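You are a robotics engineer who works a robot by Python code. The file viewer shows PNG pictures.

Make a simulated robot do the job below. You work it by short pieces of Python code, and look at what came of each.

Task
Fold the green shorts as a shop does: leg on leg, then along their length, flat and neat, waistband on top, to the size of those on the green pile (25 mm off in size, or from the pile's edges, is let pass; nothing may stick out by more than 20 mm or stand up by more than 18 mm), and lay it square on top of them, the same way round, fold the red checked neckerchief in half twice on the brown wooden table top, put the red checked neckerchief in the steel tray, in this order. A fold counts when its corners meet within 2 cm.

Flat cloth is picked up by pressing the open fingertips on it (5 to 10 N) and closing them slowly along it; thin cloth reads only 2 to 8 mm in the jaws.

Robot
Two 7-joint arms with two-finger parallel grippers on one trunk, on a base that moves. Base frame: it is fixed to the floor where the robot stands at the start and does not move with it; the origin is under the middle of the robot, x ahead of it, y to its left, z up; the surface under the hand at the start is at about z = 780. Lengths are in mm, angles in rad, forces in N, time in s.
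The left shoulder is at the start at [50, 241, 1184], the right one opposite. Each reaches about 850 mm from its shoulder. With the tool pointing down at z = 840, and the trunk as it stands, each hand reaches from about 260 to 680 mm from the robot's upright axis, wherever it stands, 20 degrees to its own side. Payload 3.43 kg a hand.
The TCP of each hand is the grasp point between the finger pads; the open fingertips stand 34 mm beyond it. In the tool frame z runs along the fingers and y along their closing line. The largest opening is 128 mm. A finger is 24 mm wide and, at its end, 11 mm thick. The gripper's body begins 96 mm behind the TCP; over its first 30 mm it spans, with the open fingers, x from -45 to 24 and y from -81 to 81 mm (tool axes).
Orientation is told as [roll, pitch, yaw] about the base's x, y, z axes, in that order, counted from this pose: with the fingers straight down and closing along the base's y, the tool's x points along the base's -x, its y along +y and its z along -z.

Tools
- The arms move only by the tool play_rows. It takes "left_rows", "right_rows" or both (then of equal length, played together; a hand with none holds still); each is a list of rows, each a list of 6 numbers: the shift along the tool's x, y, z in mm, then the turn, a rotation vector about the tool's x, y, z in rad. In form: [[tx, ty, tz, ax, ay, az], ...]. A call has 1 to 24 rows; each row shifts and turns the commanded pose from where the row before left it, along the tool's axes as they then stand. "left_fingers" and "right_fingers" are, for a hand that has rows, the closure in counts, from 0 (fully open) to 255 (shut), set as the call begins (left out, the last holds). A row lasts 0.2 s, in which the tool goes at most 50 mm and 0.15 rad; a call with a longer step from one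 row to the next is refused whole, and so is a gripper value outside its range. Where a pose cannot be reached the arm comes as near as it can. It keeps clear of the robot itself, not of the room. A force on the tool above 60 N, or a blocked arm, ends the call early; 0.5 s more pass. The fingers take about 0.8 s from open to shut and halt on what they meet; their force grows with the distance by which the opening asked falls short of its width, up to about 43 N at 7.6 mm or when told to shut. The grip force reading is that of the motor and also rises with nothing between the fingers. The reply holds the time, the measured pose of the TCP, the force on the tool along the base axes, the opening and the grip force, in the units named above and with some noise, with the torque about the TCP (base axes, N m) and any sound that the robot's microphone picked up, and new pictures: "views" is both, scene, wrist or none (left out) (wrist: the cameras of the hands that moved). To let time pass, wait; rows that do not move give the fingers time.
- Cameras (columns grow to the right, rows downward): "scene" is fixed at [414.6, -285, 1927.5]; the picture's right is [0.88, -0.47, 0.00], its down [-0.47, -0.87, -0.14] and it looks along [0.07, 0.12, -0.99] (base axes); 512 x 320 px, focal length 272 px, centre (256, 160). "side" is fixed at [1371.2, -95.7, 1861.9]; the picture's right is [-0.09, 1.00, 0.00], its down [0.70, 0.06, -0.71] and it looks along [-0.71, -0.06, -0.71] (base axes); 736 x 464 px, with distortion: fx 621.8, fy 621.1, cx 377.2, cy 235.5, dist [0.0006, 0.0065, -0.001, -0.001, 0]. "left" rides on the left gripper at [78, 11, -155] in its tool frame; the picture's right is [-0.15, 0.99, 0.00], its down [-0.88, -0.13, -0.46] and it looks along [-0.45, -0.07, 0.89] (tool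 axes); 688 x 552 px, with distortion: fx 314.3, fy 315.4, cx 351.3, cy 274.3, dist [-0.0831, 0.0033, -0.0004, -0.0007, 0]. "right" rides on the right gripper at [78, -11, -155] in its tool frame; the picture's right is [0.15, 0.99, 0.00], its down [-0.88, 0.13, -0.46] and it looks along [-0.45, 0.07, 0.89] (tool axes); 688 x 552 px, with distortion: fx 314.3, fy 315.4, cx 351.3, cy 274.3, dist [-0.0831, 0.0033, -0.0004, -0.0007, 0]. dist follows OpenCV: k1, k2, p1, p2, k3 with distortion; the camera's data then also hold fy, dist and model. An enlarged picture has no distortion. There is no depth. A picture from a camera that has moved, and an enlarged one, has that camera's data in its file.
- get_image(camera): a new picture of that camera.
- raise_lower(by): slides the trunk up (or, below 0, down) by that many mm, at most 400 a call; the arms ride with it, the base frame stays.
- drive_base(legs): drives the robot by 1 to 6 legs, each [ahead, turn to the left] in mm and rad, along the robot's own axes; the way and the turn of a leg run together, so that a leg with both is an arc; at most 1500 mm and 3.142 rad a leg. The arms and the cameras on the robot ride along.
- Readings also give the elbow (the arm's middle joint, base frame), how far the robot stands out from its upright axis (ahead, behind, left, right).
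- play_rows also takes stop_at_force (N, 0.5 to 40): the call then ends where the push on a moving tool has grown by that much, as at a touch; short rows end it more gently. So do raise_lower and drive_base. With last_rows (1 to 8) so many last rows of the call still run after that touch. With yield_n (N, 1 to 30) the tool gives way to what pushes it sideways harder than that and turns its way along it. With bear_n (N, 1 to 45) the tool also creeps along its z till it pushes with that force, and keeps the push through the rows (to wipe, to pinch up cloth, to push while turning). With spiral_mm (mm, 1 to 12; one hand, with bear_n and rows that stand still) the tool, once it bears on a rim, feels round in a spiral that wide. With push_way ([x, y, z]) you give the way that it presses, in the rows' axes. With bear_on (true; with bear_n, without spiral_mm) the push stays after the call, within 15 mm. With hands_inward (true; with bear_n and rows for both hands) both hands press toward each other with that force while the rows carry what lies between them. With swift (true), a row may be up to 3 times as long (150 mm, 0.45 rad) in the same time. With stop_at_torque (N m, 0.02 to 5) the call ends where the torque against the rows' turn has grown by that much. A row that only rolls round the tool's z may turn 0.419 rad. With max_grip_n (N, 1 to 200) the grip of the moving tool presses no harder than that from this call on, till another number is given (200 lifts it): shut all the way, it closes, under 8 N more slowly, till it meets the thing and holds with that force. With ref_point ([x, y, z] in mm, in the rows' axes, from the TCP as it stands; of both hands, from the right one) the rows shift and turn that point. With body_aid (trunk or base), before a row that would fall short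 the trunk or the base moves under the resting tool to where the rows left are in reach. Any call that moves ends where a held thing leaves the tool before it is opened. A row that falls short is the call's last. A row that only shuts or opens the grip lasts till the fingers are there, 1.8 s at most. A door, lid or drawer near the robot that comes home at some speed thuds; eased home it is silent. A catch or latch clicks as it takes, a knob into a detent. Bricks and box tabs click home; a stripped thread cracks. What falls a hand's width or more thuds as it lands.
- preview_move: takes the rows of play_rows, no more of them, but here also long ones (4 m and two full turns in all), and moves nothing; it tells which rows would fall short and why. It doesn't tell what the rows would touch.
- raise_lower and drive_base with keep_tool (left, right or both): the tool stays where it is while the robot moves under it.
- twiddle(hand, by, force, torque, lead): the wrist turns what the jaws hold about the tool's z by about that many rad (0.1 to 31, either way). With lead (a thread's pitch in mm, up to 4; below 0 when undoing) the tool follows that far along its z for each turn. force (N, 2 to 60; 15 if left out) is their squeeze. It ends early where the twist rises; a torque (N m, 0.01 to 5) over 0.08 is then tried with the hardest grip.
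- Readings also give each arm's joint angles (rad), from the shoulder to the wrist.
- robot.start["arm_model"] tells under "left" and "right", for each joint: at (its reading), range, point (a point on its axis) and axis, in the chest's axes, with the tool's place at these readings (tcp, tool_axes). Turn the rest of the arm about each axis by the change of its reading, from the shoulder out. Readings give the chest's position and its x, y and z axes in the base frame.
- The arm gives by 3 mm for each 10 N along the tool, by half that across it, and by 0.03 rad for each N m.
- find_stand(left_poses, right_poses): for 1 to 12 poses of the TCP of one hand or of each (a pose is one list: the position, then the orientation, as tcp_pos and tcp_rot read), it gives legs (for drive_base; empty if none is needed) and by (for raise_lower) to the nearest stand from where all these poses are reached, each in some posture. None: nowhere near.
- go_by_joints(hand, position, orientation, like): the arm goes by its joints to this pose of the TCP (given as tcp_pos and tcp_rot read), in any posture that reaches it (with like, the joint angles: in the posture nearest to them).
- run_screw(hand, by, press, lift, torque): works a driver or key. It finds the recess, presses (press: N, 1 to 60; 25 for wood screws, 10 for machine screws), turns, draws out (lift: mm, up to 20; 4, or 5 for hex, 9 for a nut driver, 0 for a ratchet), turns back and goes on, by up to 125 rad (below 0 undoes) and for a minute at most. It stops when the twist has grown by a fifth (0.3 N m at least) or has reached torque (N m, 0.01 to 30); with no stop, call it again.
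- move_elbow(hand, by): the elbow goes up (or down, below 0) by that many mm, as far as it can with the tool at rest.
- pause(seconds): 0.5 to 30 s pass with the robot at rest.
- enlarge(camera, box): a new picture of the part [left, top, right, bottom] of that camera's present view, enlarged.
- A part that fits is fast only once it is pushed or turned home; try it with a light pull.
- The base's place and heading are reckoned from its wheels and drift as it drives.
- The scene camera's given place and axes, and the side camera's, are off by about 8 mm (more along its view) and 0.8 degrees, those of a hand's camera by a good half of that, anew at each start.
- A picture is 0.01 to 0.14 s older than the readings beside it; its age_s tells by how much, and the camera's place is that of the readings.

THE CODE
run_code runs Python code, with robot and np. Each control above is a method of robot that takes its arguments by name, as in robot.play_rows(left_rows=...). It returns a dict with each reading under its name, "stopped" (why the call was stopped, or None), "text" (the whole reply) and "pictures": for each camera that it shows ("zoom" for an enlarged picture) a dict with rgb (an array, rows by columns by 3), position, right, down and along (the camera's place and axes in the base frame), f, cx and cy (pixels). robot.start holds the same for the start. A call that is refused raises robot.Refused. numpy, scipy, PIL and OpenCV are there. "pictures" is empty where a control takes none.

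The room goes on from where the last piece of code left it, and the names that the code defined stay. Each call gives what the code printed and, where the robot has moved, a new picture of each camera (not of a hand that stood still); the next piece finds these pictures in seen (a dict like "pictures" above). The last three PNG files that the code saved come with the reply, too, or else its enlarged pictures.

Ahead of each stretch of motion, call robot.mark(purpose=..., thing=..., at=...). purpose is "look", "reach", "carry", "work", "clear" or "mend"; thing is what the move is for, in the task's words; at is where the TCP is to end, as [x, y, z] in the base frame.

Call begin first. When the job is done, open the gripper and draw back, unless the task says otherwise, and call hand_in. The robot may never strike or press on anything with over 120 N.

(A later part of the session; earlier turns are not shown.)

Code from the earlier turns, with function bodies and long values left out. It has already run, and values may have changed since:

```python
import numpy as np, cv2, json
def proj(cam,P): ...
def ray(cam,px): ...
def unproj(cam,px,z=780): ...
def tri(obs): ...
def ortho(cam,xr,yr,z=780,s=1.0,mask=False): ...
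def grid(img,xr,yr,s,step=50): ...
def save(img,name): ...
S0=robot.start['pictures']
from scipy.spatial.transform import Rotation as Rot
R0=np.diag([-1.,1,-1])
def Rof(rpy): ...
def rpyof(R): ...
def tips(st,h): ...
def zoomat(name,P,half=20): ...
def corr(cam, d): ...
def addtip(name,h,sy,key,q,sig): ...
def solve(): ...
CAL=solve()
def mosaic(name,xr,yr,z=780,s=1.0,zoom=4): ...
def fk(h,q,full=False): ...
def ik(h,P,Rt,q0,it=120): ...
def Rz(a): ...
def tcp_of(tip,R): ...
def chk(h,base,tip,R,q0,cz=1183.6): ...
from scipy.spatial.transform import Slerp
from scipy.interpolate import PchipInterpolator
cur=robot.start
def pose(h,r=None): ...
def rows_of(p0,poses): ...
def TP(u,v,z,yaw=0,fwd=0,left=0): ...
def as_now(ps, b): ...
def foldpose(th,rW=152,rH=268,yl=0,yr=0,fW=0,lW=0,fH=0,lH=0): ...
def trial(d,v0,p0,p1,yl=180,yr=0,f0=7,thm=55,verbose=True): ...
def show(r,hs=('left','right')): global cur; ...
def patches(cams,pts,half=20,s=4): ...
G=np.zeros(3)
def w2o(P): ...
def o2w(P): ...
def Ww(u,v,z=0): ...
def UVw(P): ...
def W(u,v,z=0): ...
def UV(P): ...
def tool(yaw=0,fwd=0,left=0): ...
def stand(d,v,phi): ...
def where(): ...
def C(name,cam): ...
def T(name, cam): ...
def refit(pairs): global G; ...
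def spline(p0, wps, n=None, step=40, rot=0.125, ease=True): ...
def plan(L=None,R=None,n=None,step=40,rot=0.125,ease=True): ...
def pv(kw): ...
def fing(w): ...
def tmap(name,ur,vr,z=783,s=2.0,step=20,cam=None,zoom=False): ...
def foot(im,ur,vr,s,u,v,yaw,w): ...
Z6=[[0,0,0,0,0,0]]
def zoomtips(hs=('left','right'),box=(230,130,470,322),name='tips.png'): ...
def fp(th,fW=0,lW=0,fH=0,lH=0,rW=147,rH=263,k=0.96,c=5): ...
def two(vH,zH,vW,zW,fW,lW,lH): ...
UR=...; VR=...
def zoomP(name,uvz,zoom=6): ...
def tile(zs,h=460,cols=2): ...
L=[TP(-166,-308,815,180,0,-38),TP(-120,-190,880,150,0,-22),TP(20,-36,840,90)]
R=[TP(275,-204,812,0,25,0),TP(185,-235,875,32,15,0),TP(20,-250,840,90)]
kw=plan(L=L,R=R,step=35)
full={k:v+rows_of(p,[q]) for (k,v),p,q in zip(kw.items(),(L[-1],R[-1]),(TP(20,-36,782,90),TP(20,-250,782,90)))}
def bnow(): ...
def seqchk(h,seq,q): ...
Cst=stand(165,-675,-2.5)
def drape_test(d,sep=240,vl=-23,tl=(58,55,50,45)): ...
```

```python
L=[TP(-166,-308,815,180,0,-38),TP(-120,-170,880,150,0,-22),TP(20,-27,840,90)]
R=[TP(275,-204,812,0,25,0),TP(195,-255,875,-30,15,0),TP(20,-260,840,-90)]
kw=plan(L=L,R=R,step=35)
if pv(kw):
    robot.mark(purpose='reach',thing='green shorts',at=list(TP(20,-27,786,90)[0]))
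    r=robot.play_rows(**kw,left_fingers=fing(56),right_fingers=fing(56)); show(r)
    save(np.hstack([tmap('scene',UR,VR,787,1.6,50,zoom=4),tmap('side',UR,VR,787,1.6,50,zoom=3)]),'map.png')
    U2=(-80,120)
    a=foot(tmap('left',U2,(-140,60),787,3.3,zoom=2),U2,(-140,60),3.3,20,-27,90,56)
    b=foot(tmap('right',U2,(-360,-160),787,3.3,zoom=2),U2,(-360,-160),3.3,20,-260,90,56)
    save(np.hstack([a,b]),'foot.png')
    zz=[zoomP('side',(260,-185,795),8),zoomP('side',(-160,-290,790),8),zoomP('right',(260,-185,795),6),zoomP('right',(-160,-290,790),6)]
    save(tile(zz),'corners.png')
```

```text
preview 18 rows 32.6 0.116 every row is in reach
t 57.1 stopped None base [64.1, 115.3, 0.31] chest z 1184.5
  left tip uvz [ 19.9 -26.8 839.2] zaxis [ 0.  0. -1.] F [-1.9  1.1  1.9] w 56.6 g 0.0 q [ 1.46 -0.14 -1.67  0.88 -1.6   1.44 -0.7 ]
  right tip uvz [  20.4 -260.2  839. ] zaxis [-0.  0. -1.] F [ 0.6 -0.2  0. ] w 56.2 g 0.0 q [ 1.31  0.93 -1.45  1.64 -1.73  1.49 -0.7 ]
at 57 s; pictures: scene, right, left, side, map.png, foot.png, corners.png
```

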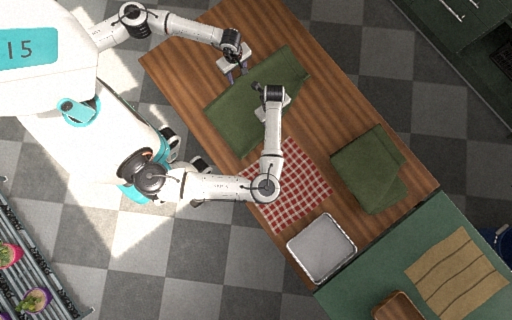

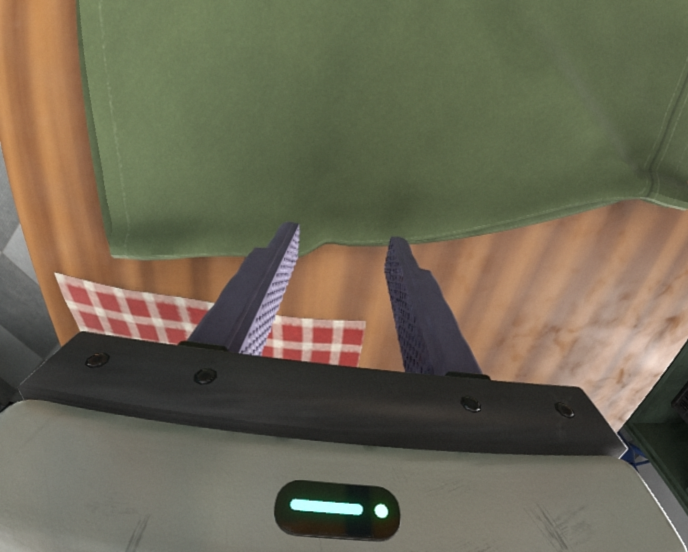

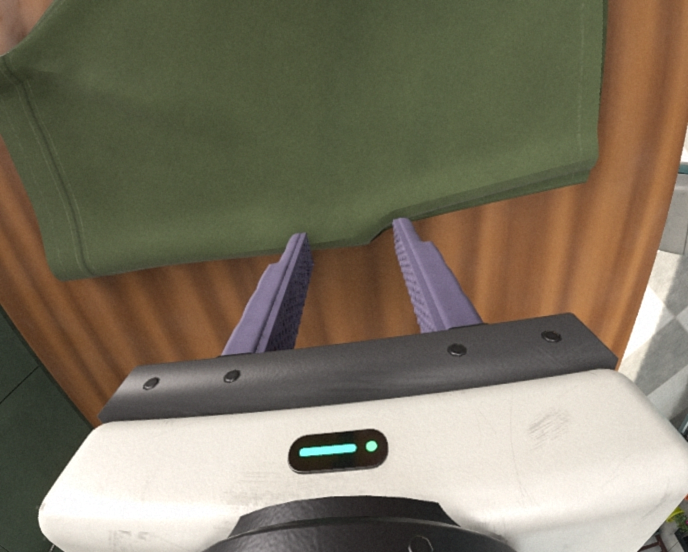

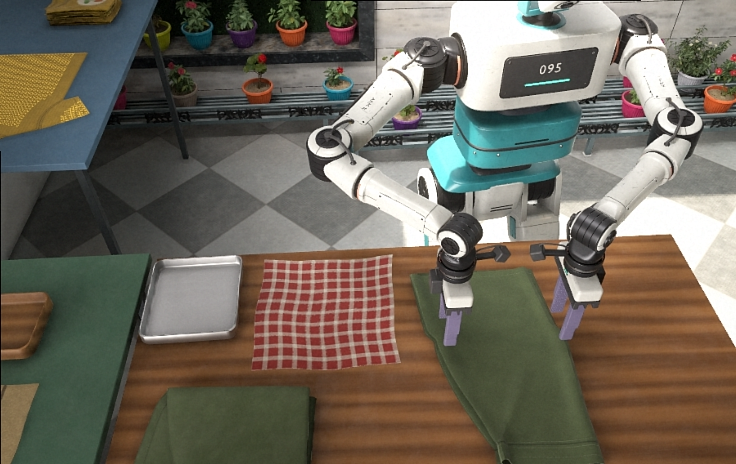

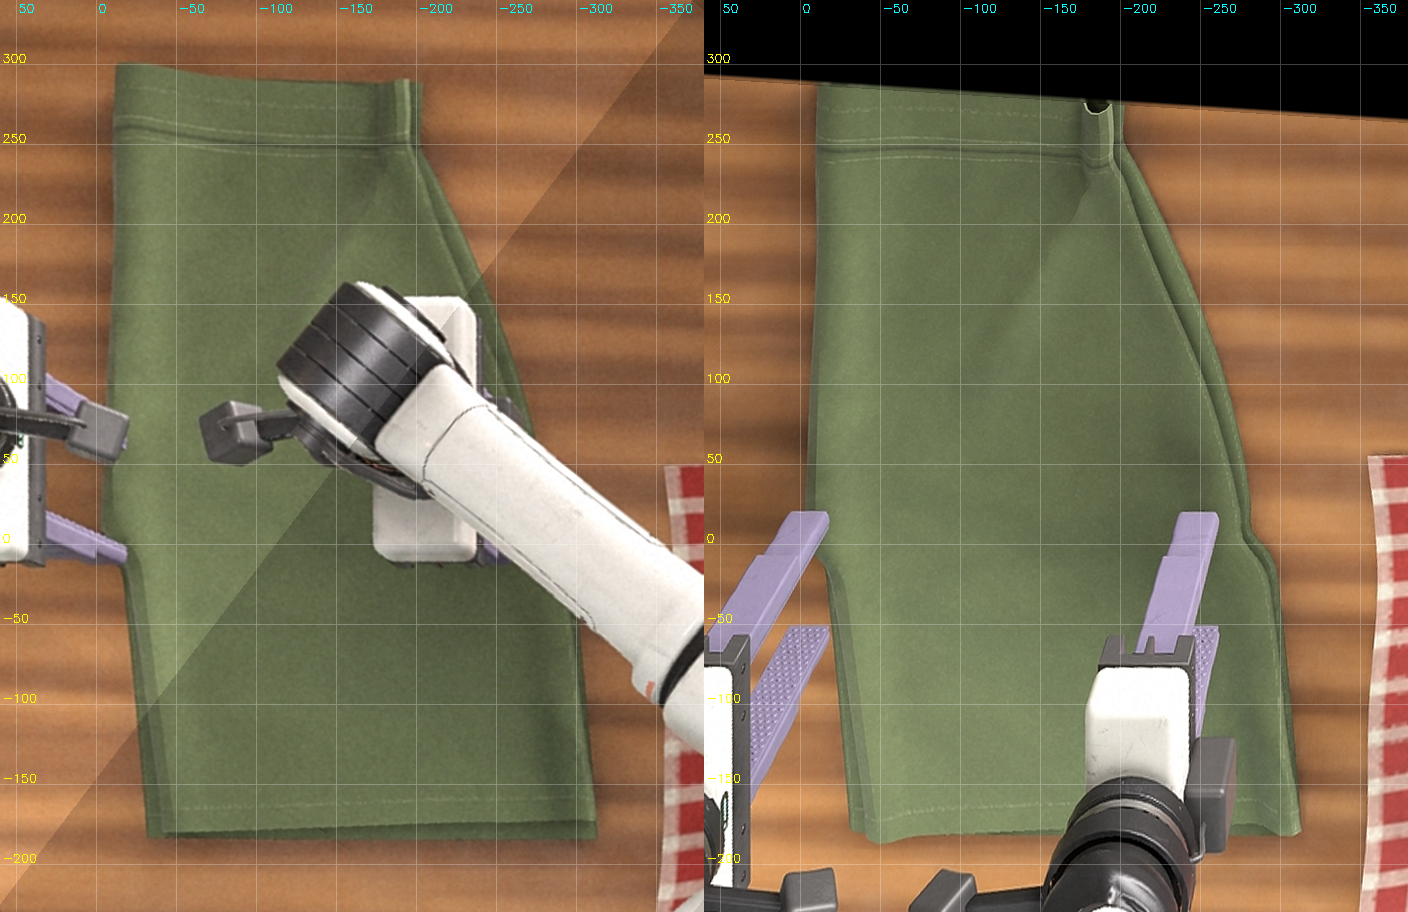

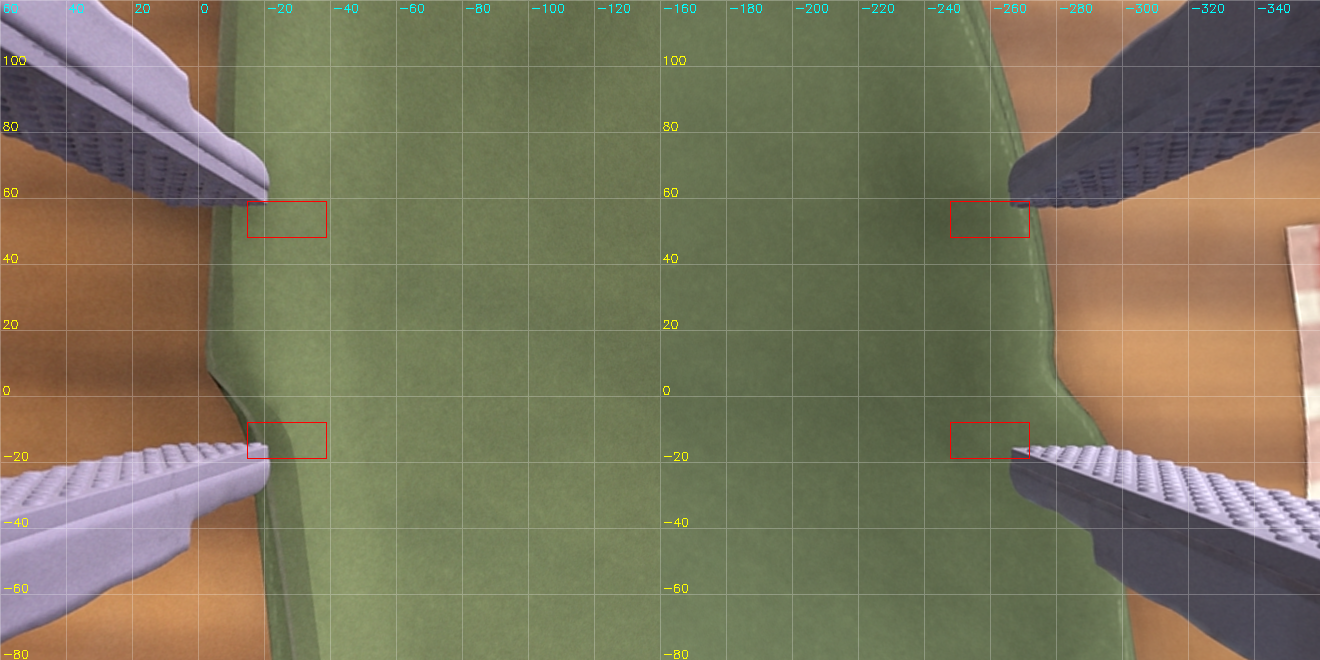

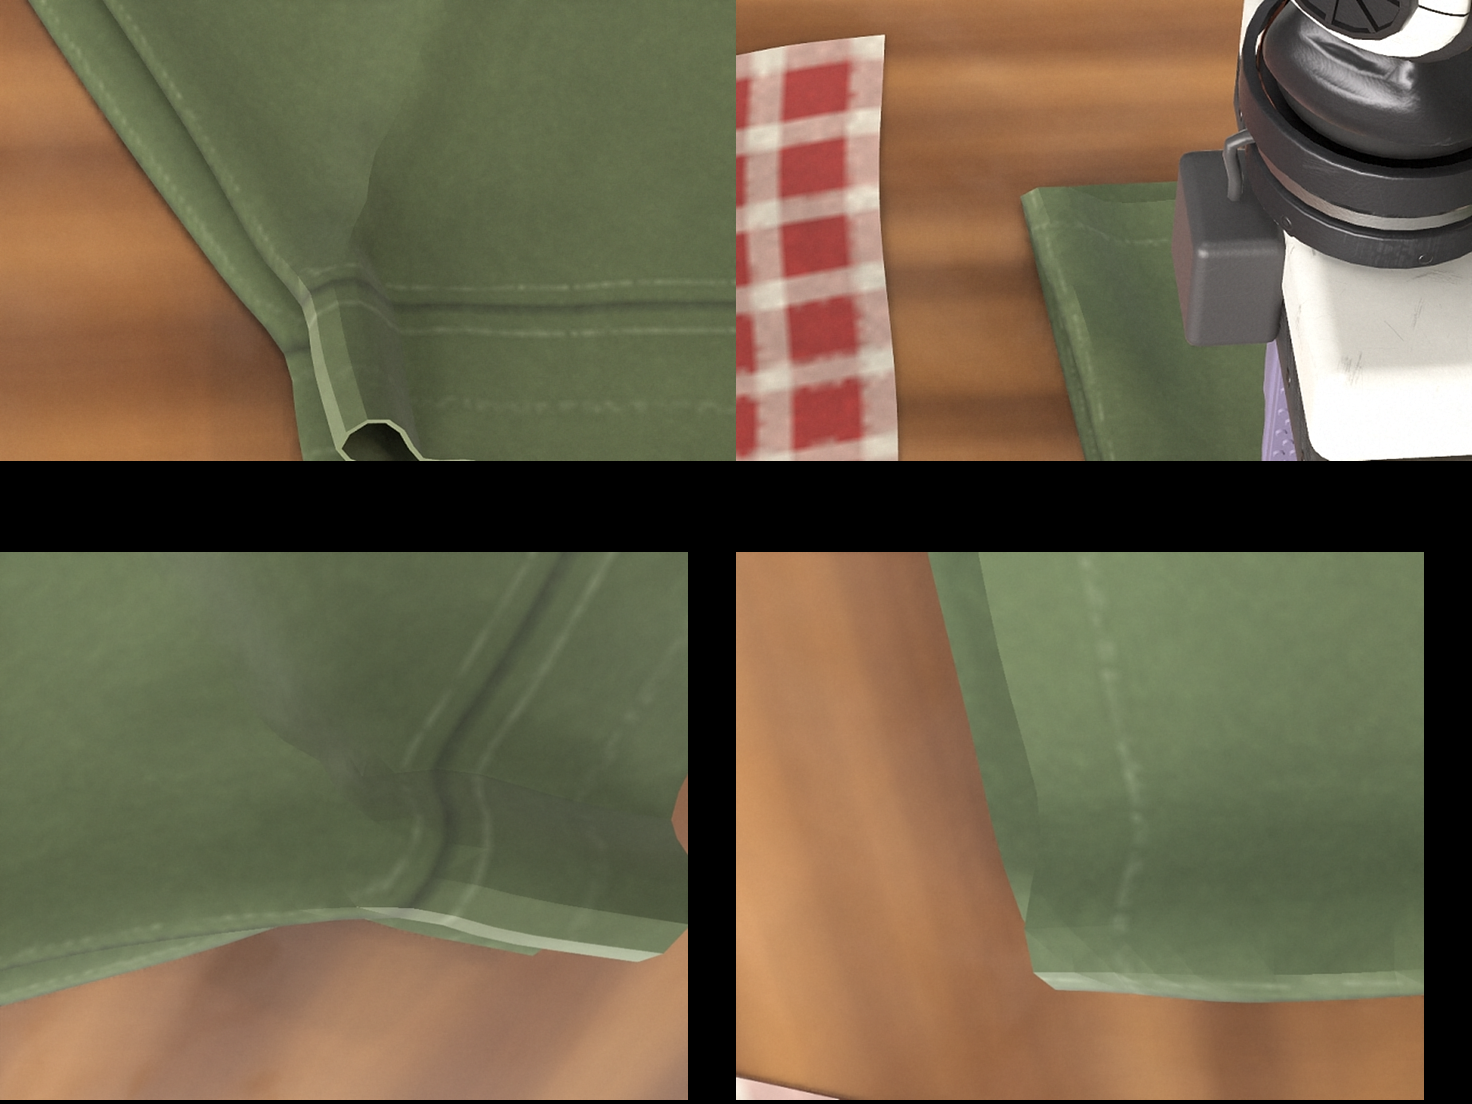

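```python
print('waist loop',tri([(zz[0],(345,278)),(zz[2],(445,830-552))]))
kw=plan(L=[TP(16,-33,787,90)],R=[TP(16,-257,787,-90)],n=4)
r=robot.play_rows(**kw); show(r)
robot.mark(purpose='work',thing='green shorts',at=list(TP(16,-33,785,90)[0]))
r=robot.play_rows(left_rows=Z6*7,right_rows=Z6*7,bear_n=9.5); show(r)
```

```text
waist loop [ 241.91 -186.96  801.73]
t 58.3 stopped None base [64.1, 115.3, 0.31] chest z 1184.5
  left tip uvz [ 15.7 -33.1 786.9] zaxis [ 0.  0. -1.] F [-1.6  0.5  3.3] w 56.6 g 0.1 q [ 1.37 -0.18 -1.72  0.81 -1.64  1.36 -0.72]
  right tip uvz [  16.  -256.5  787.8] zaxis [-0. -0. -1.] F [ 1.4 -2.5  2.2] w 56.2 g 0.1 q [ 1.23  0.9  -1.49  1.6  -1.79  1.4  -0.69]
t 59.8 stopped None base [64.1, 115.3, 0.31] chest z 1184.5
  left tip uvz [ 15.8 -33.1 784.4] zaxis [ 0.  0. -1.] F [-2.8  0.8 10.1] w 56.4 g 0.1 q [ 1.37 -0.19 -1.72  0.8  -1.64  1.35 -0.72]
  right tip uvz [  16.3 -256.7  783.6] zaxis [ 0.  0. -1.] F [ 0.4 -1.6  9.4] w 56.2 g 0.0 q [ 1.22  0.9  -1.49  1.59 -1.8   1.38 -0.7 ]
at 60 s; pictures: scene, right, left, side
```

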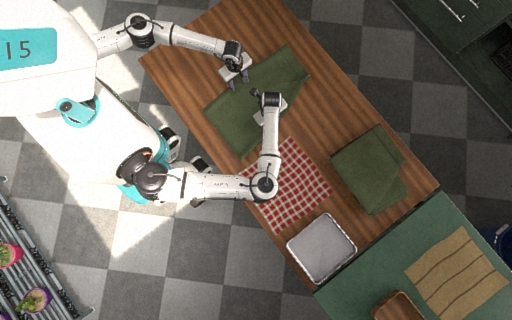

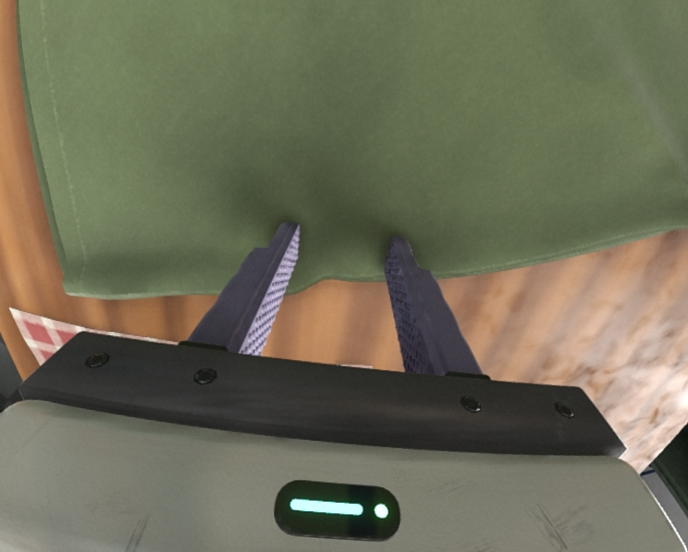

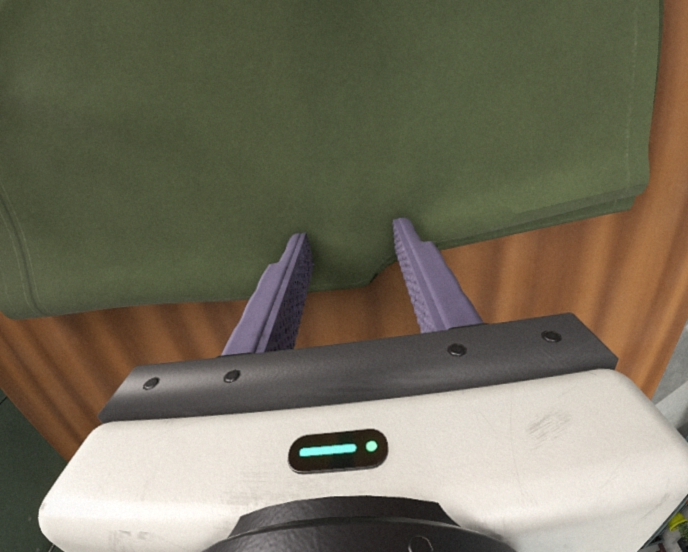

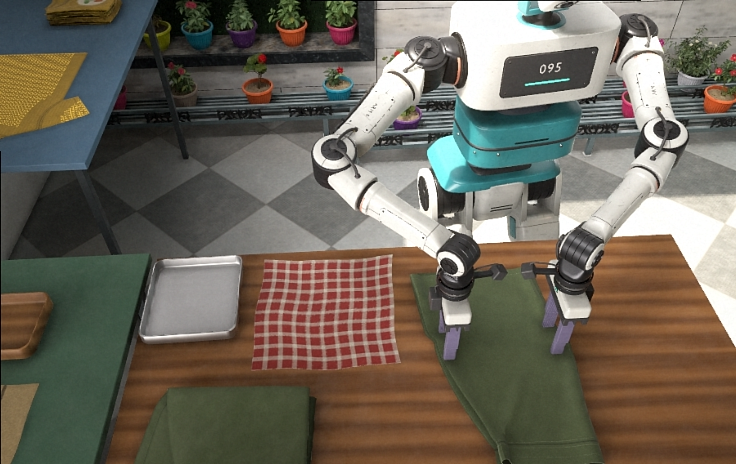

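```python
for w in(47,38,29):
    r=robot.play_rows(left_rows=Z6,right_rows=Z6,left_fingers=fing(w),right_fingers=fing(w),bear_n=9)
show(r)
save(np.hstack([tmap('scene',UR,VR,787,1.6,50,zoom=4),tmap('side',UR,VR,787,1.6,50,zoom=3)]),'map.png')
zoomtips(box=(200,110,500,350))
```

```text
t 62.3 stopped None base [64.1, 115.3, 0.31] chest z 1184.4
  left tip uvz [ 16.9 -33.8 784.7] zaxis [ 0.01 -0.01 -1.  ] F [-1.1  0.6  9.7] w 27.6 g 2.0 q [ 1.37 -0.18 -1.72  0.81 -1.64  1.34 -0.72]
  right tip uvz [  16.5 -256.2  783.8] zaxis [ 0.01  0.   -1.  ] F [ 1.3 -1.9  9.6] w 27.6 g 3.4 q [ 1.22  0.9  -1.49  1.6  -1.8   1.38 -0.69]
at 62 s; pictures: scene, right, left, side, map.png, tips.png
```

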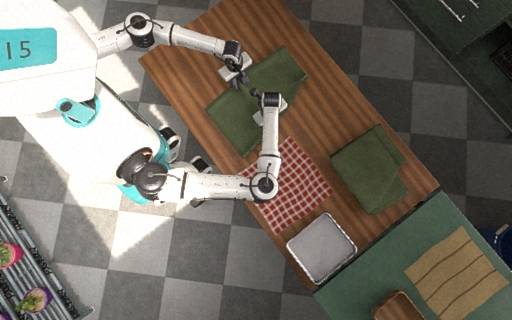

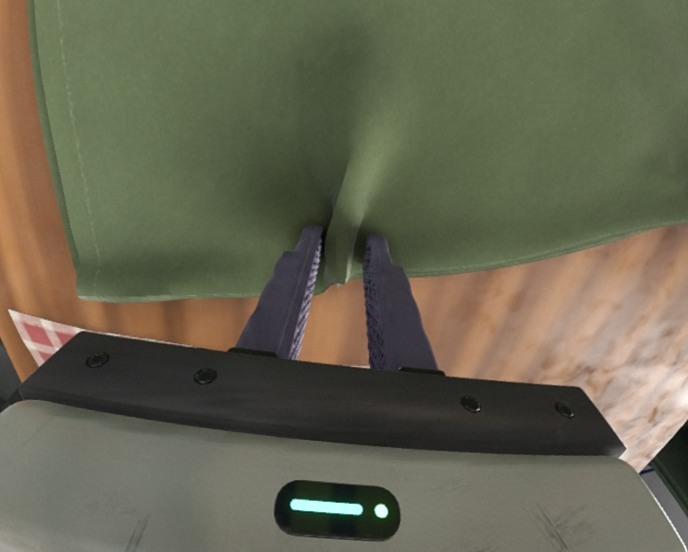

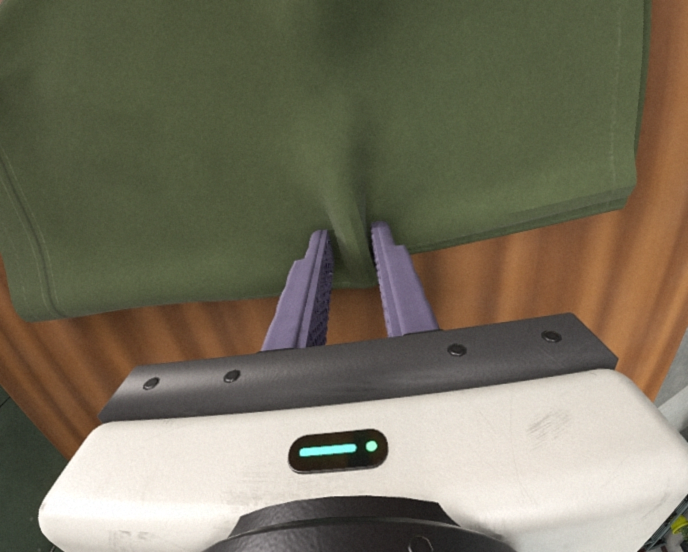

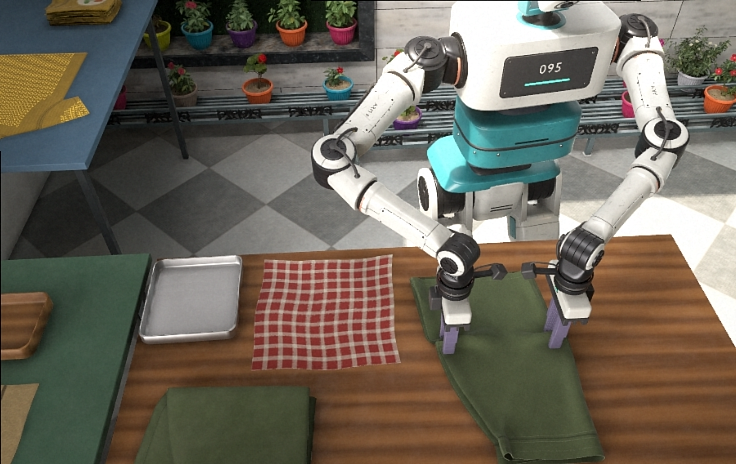

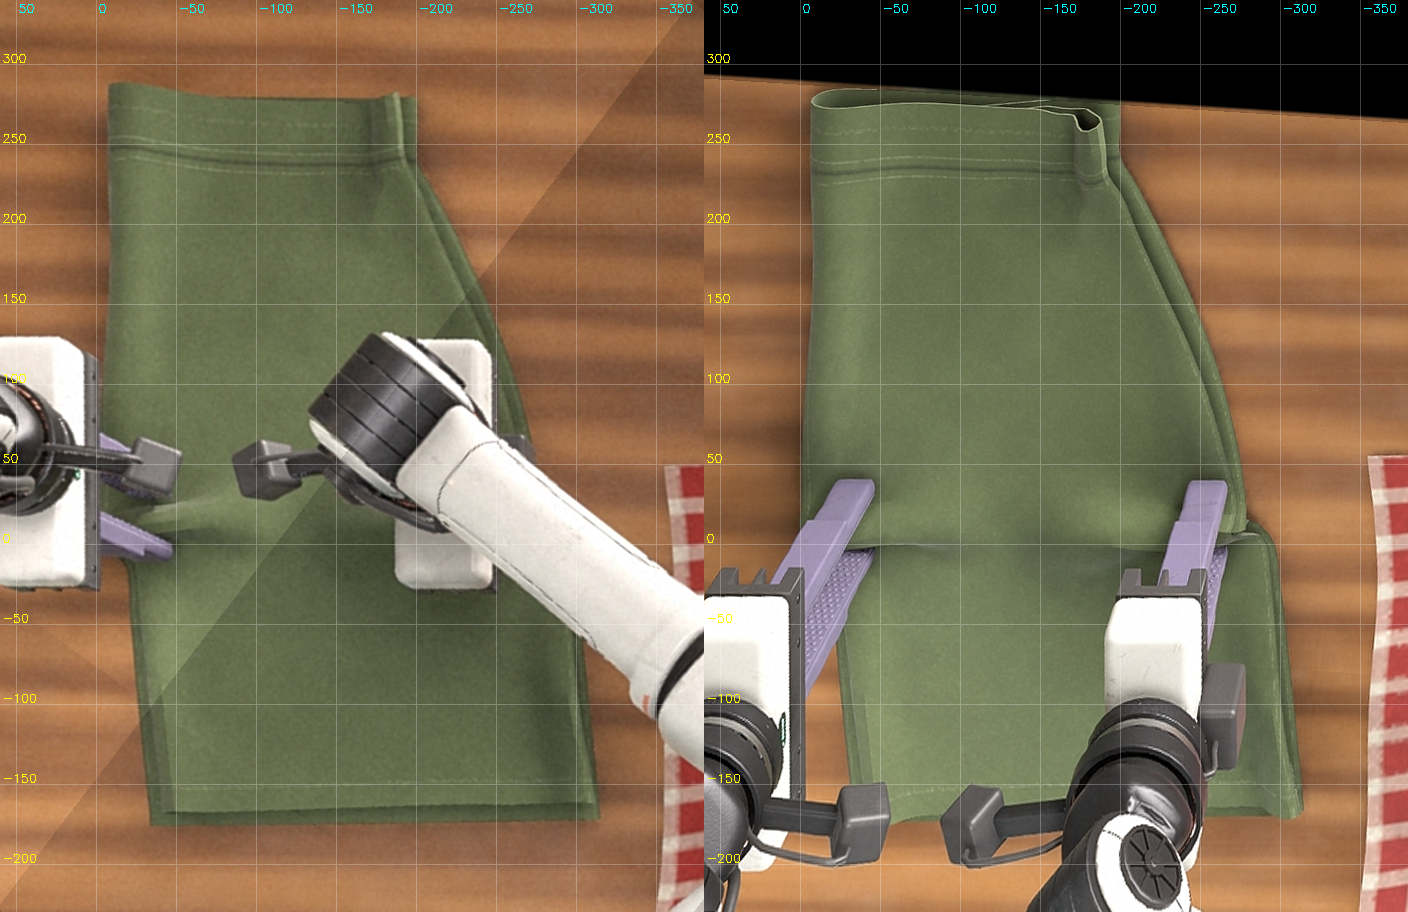

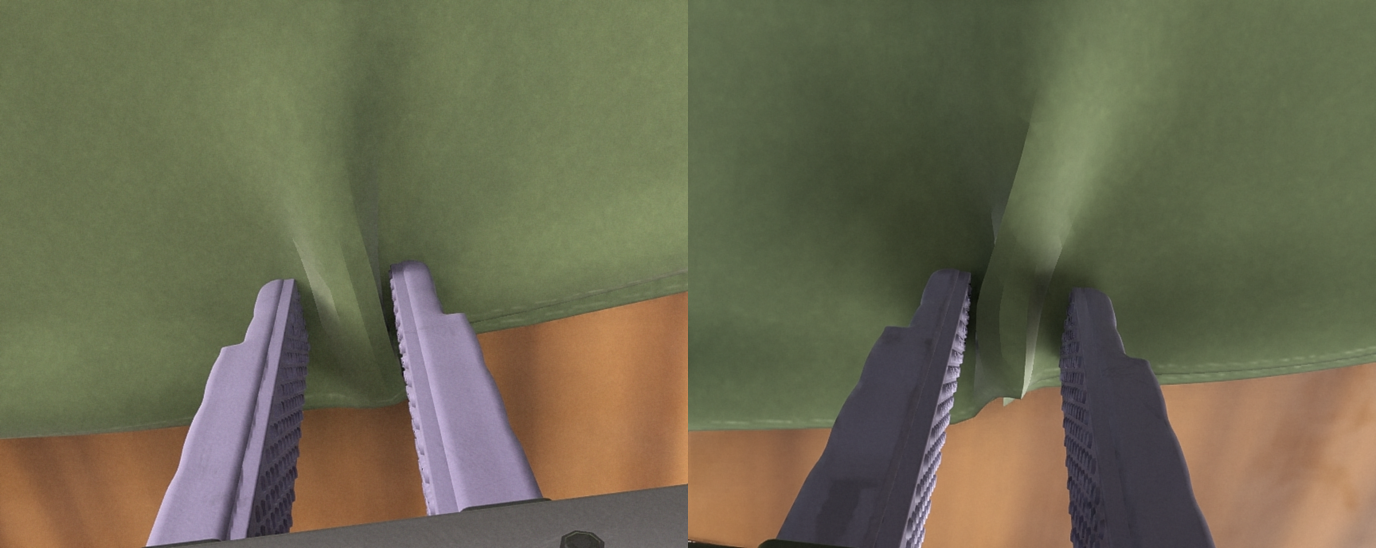

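```python
r=robot.play_rows(left_rows=Z6,right_rows=Z6,left_fingers=fing(20),right_fingers=fing(20),bear_n=9); show(r)
r=robot.play_rows(left_rows=Z6*4,right_rows=Z6*4,left_fingers=255,right_fingers=255,bear_n=8); show(r)
save(np.hstack([tmap('scene',UR,VR,787,1.6,50,zoom=4),tmap('side',UR,VR,787,1.6,50,zoom=3)]),'map.png')
zoomtips(box=(200,110,500,350))
```

```text
t 63.1 stopped None base [64.1, 115.3, 0.31] chest z 1184.4
  left tip uvz [ 17.  -33.8 784.7] zaxis [ 0.01 -0.   -1.  ] F [-1.1 -0.2  9.4] w 18.0 g 2.6 q [ 1.37 -0.19 -1.72  0.8  -1.64  1.35 -0.72]
  right tip uvz [  17.  -256.4  784.1] zaxis [ 0. -0. -1.] F [ 0.9 -1.8  7.1] w 18.4 g 3.2 q [ 1.22  0.9  -1.49  1.6  -1.8   1.38 -0.69]
t 64.9 stopped None base [64.1, 115.3, 0.31] chest z 1184.4
  left tip uvz [ 16.7 -34.2 784.9] zaxis [ 0.01 -0.   -1.  ] F [-1.1 -0.5  8.4] w 11.2 g 43.2 q [ 1.37 -0.19 -1.72  0.8  -1.64  1.35 -0.72]
  right tip uvz [  17.1 -256.3  784.1] zaxis [ 0. -0. -1.] F [-0.2 -2.2  7.6] w 11.0 g 35.4 q [ 1.22  0.9  -1.49  1.6  -1.8   1.38 -0.69]
at 65 s; pictures: scene, right, left, side, map.png, tips.png
```

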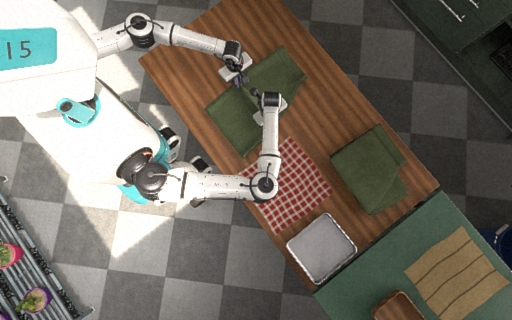

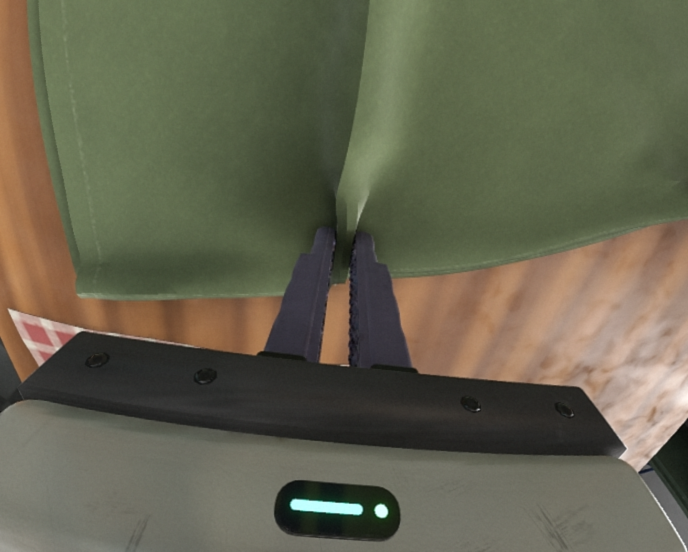

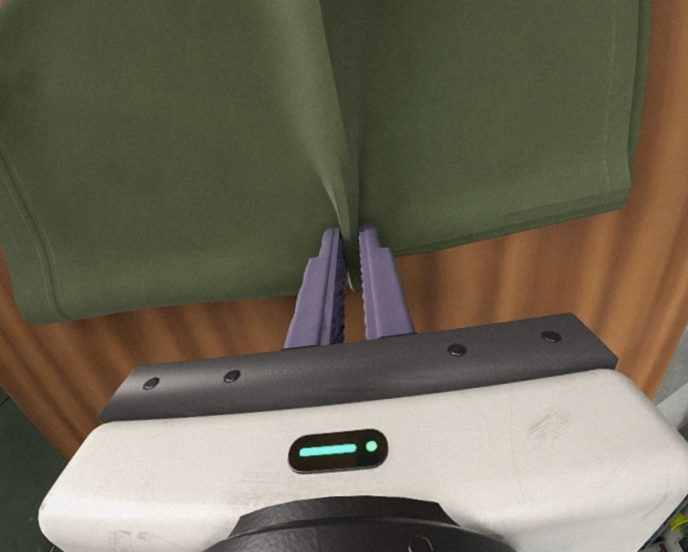

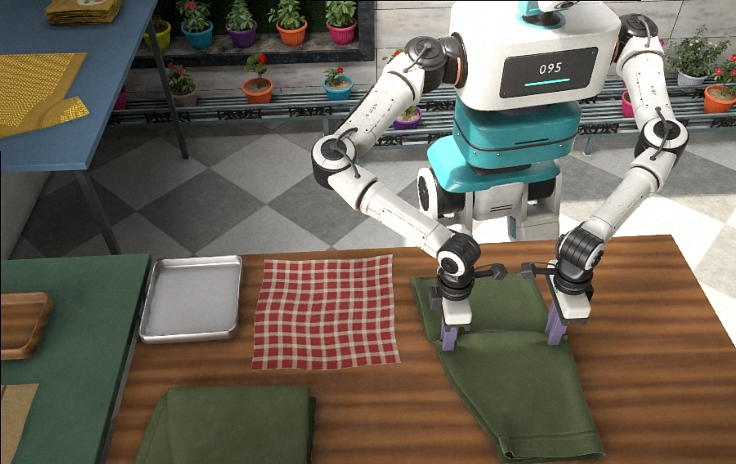

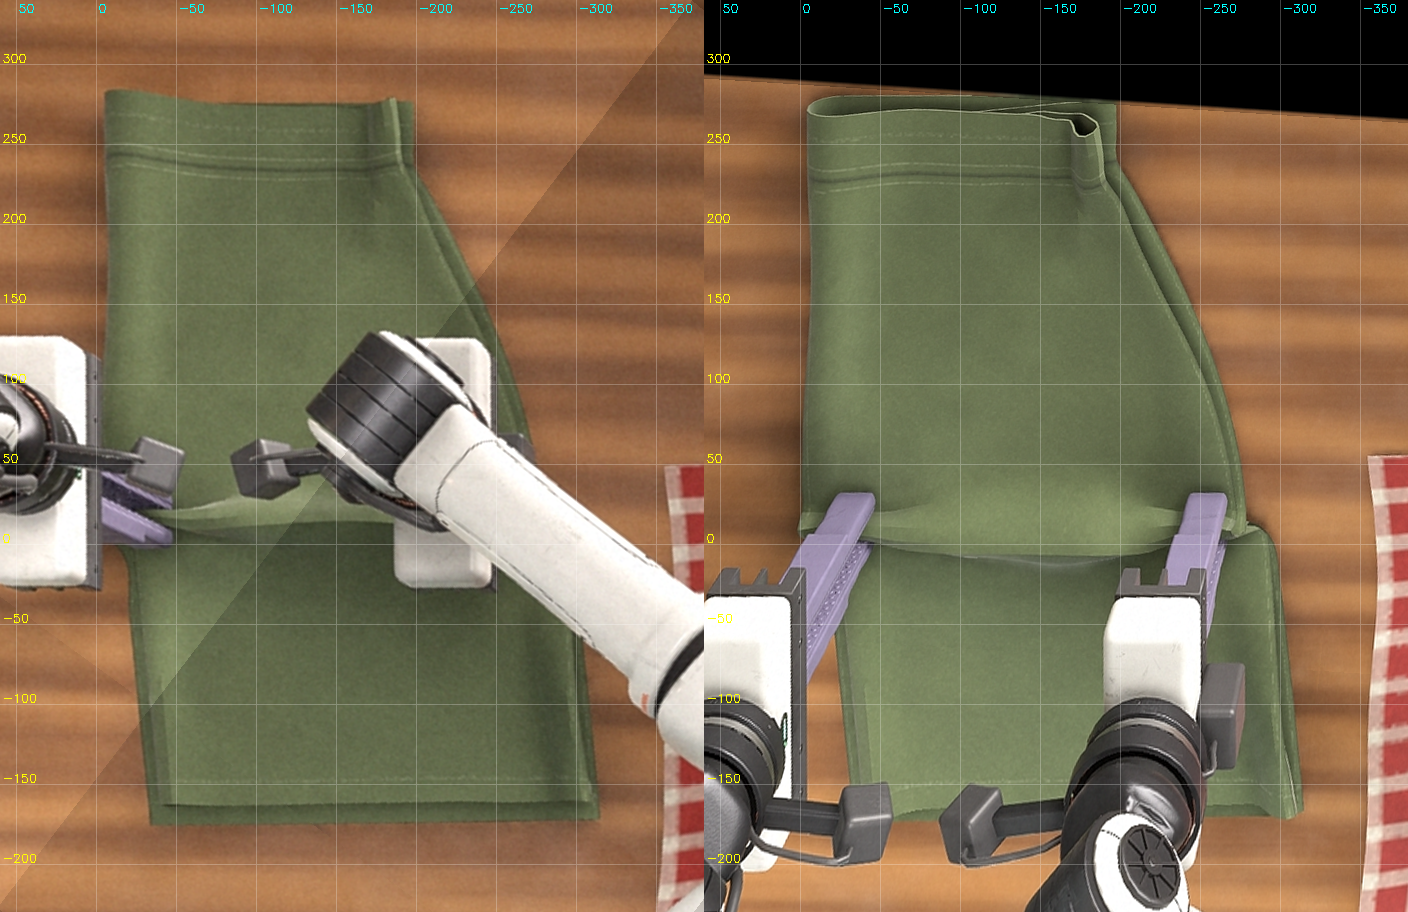

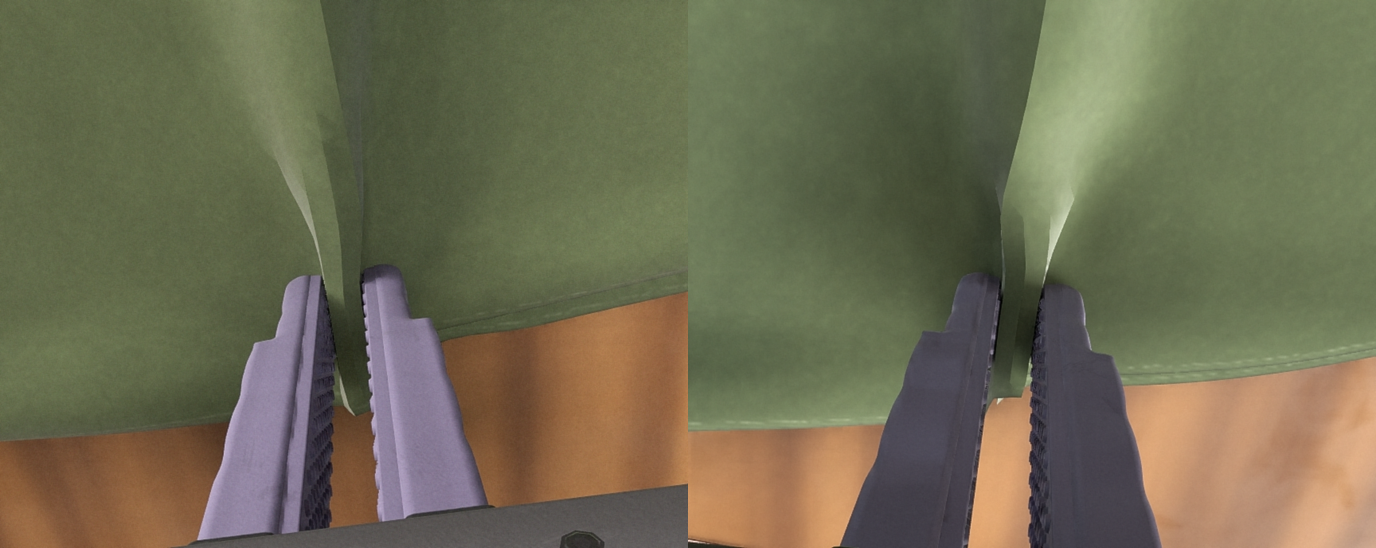

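```python
G0=G.copy(); Gs=G.copy()
def unproj_start(name,px,z):
    return UVw(unproj(corr(S0[name],CAL[name]),px,z)).round(0)
print('broom',[unproj_start('right',p,30) for p in[(22,42),(38,122),(5,122)]])
print('blue table corner',unproj_start('side',(88,167),780),'leg foot',unproj_start('side',(186,158),0),unproj_start('side',(118,255),300))
print('rack end',unproj_start('side',(356,167),0))
x,y,hd=cur['robot x, y, heading']; ph=where()[2]
def rel(ahead,left,z,yaw,fwd):
    # a fingertip pose told along the robot's own axes
    x,y,hd=cur['robot x, y, heading']
    R=Rz(hd)@Rot.from_euler('y',-np.radians(fwd)).as_matrix()@Rz(np.radians(yaw))@R0
    return tcp_of(np.array([x,y,0])+Rz(hd)@np.array([ahead,left,z]),R),R
SEP=222.5
L=[TP(17,-34,850,90),TP(20,-34,950,90,8),TP(22,-30,1050,90,20),rel(540,SEP/2-60,1115,90,30)]
R=[TP(17,-34-SEP,850,-90),TP(20,-34-SEP,950,-90,8),TP(22,-30-SEP,1050,-90,20),rel(540,-SEP/2-60,1115,-90,30)]
def both(Ls,Rs,step=25,rot=0.1,n=None):
    # one common timing for two hands that hold one thing
    n=n or max(spline(pose('left'),Ls,None,step,rot),spline(pose('right'),Rs,None,step,rot))
    out={}
    PL=np.array([pose('left')[0]]+[p for p,_ in Ls]); PR=np.array([pose('right')[0]]+[p for p,_ in Rs])
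    seg=np.maximum(np.linalg.norm(np.diff(PL,axis=0),axis=1),np.linalg.norm(np.diff(PR,axis=0),axis=1)); t=np.r_[0,np.cumsum(np.maximum(seg,1e-3))]
    s=np.arange(1,n+1)/n; s=np.clip((0.5*s+0.5*(3*s*s-2*s**3))*t[-1],0,t[-1])
    for h,ps,P in(('left',Ls,PL),('right',Rs,PR)):
        Rs_=Rot.from_matrix(np.array([pose(h)[1]]+[R for _,R in ps]))
        out[h+'_rows']=rows_of(pose(h),list(zip(PchipInterpolator(t,P)(s),Slerp(t,Rs_)(s).as_matrix())))
    return out
kw=both(L,R,step=25)
if pv(kw):
    robot.mark(purpose='work',thing='green shorts',at=list(L[-1][0]))
    r=robot.play_rows(**kw); show(r)
    save(tile([zoomP('side',(20,-100,980),3),zoomP('scene',(20,-100,980),3)]),'hang.png')
```

```text
broom [array([ -593., -1510.,    30.]), array([ -332., -1525.,    30.]), array([ -349., -1673.,    30.])]
blue table corner [ -633. -1154.   780.] leg foot [-1678. -1215.     0.] [ -757. -1241.   300.]
rack end [-1559.  -401.    -0.]
preview 20 rows 28.0 0.054 every row is in reach
t 69.4 stopped None base [64.1, 115.3, 0.31] chest z 1185.1
  left tip uvz [  21.7   93.6 1110.6] zaxis [ 0.48  0.08 -0.87] F [-2.2 -2.4 -0.8] w 10.8 g 42.7 q [ 1.94  0.37 -1.51  1.68 -1.7   1.59 -0.27]
  right tip uvz [  55.8 -126.7 1109.6] zaxis [ 0.49  0.08 -0.87] F [ 0.9  0.5 -2.7] w 7.0 g 36.9 q [ 1.73  0.7  -1.24  1.85 -1.81  1.73 -0.48]
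at 69 s; pictures: scene, right, left, side, hang.png
```

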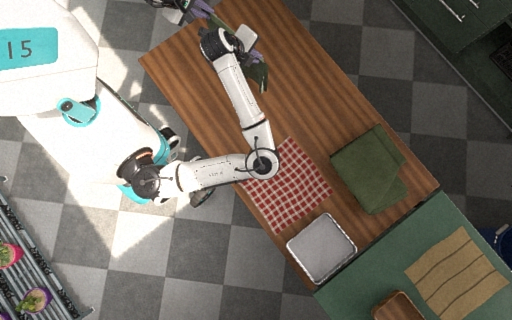

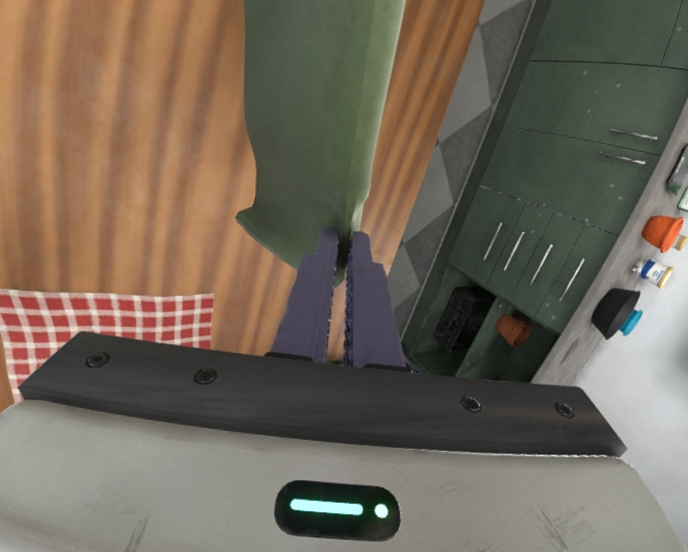

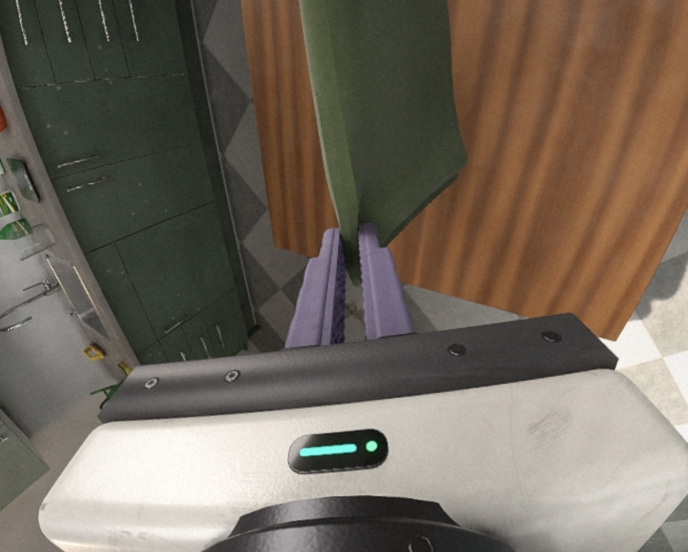

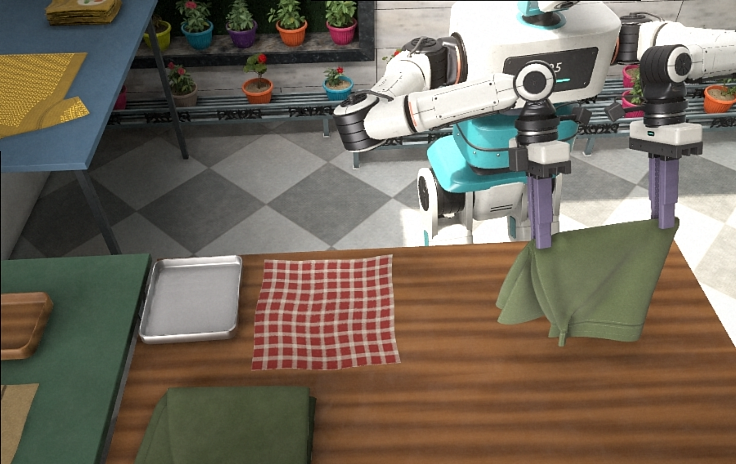

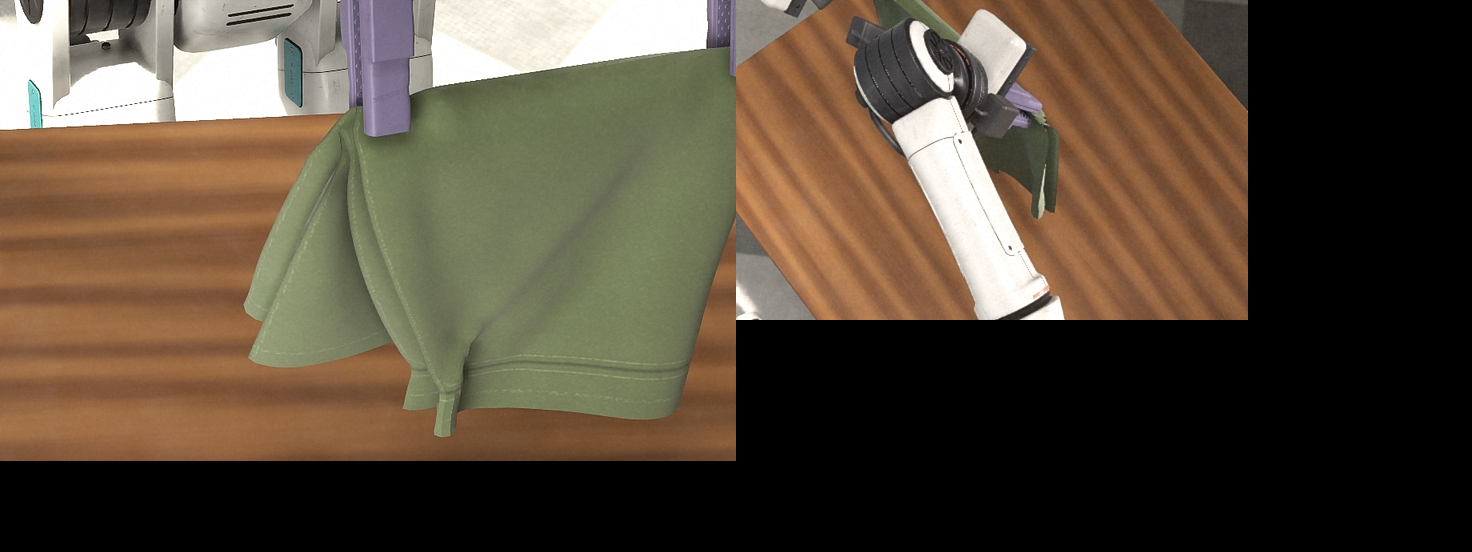

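```python
r=robot.get_image(camera='side'); print({k:v for k,v in r.items() if k not in('pictures','text')})
zz=[zoomP('side',(55,-130,1070),7),zoomP('side',(55,-100,880),5),zoomP('right',(55,-140,1050),3),zoomP('scene',(55,-140,1000),6)]
save(tile(zz),'hang.png')
```

```text
{'stopped': None, 'taken': ''}
at 73 s; pictures: hang.png
```

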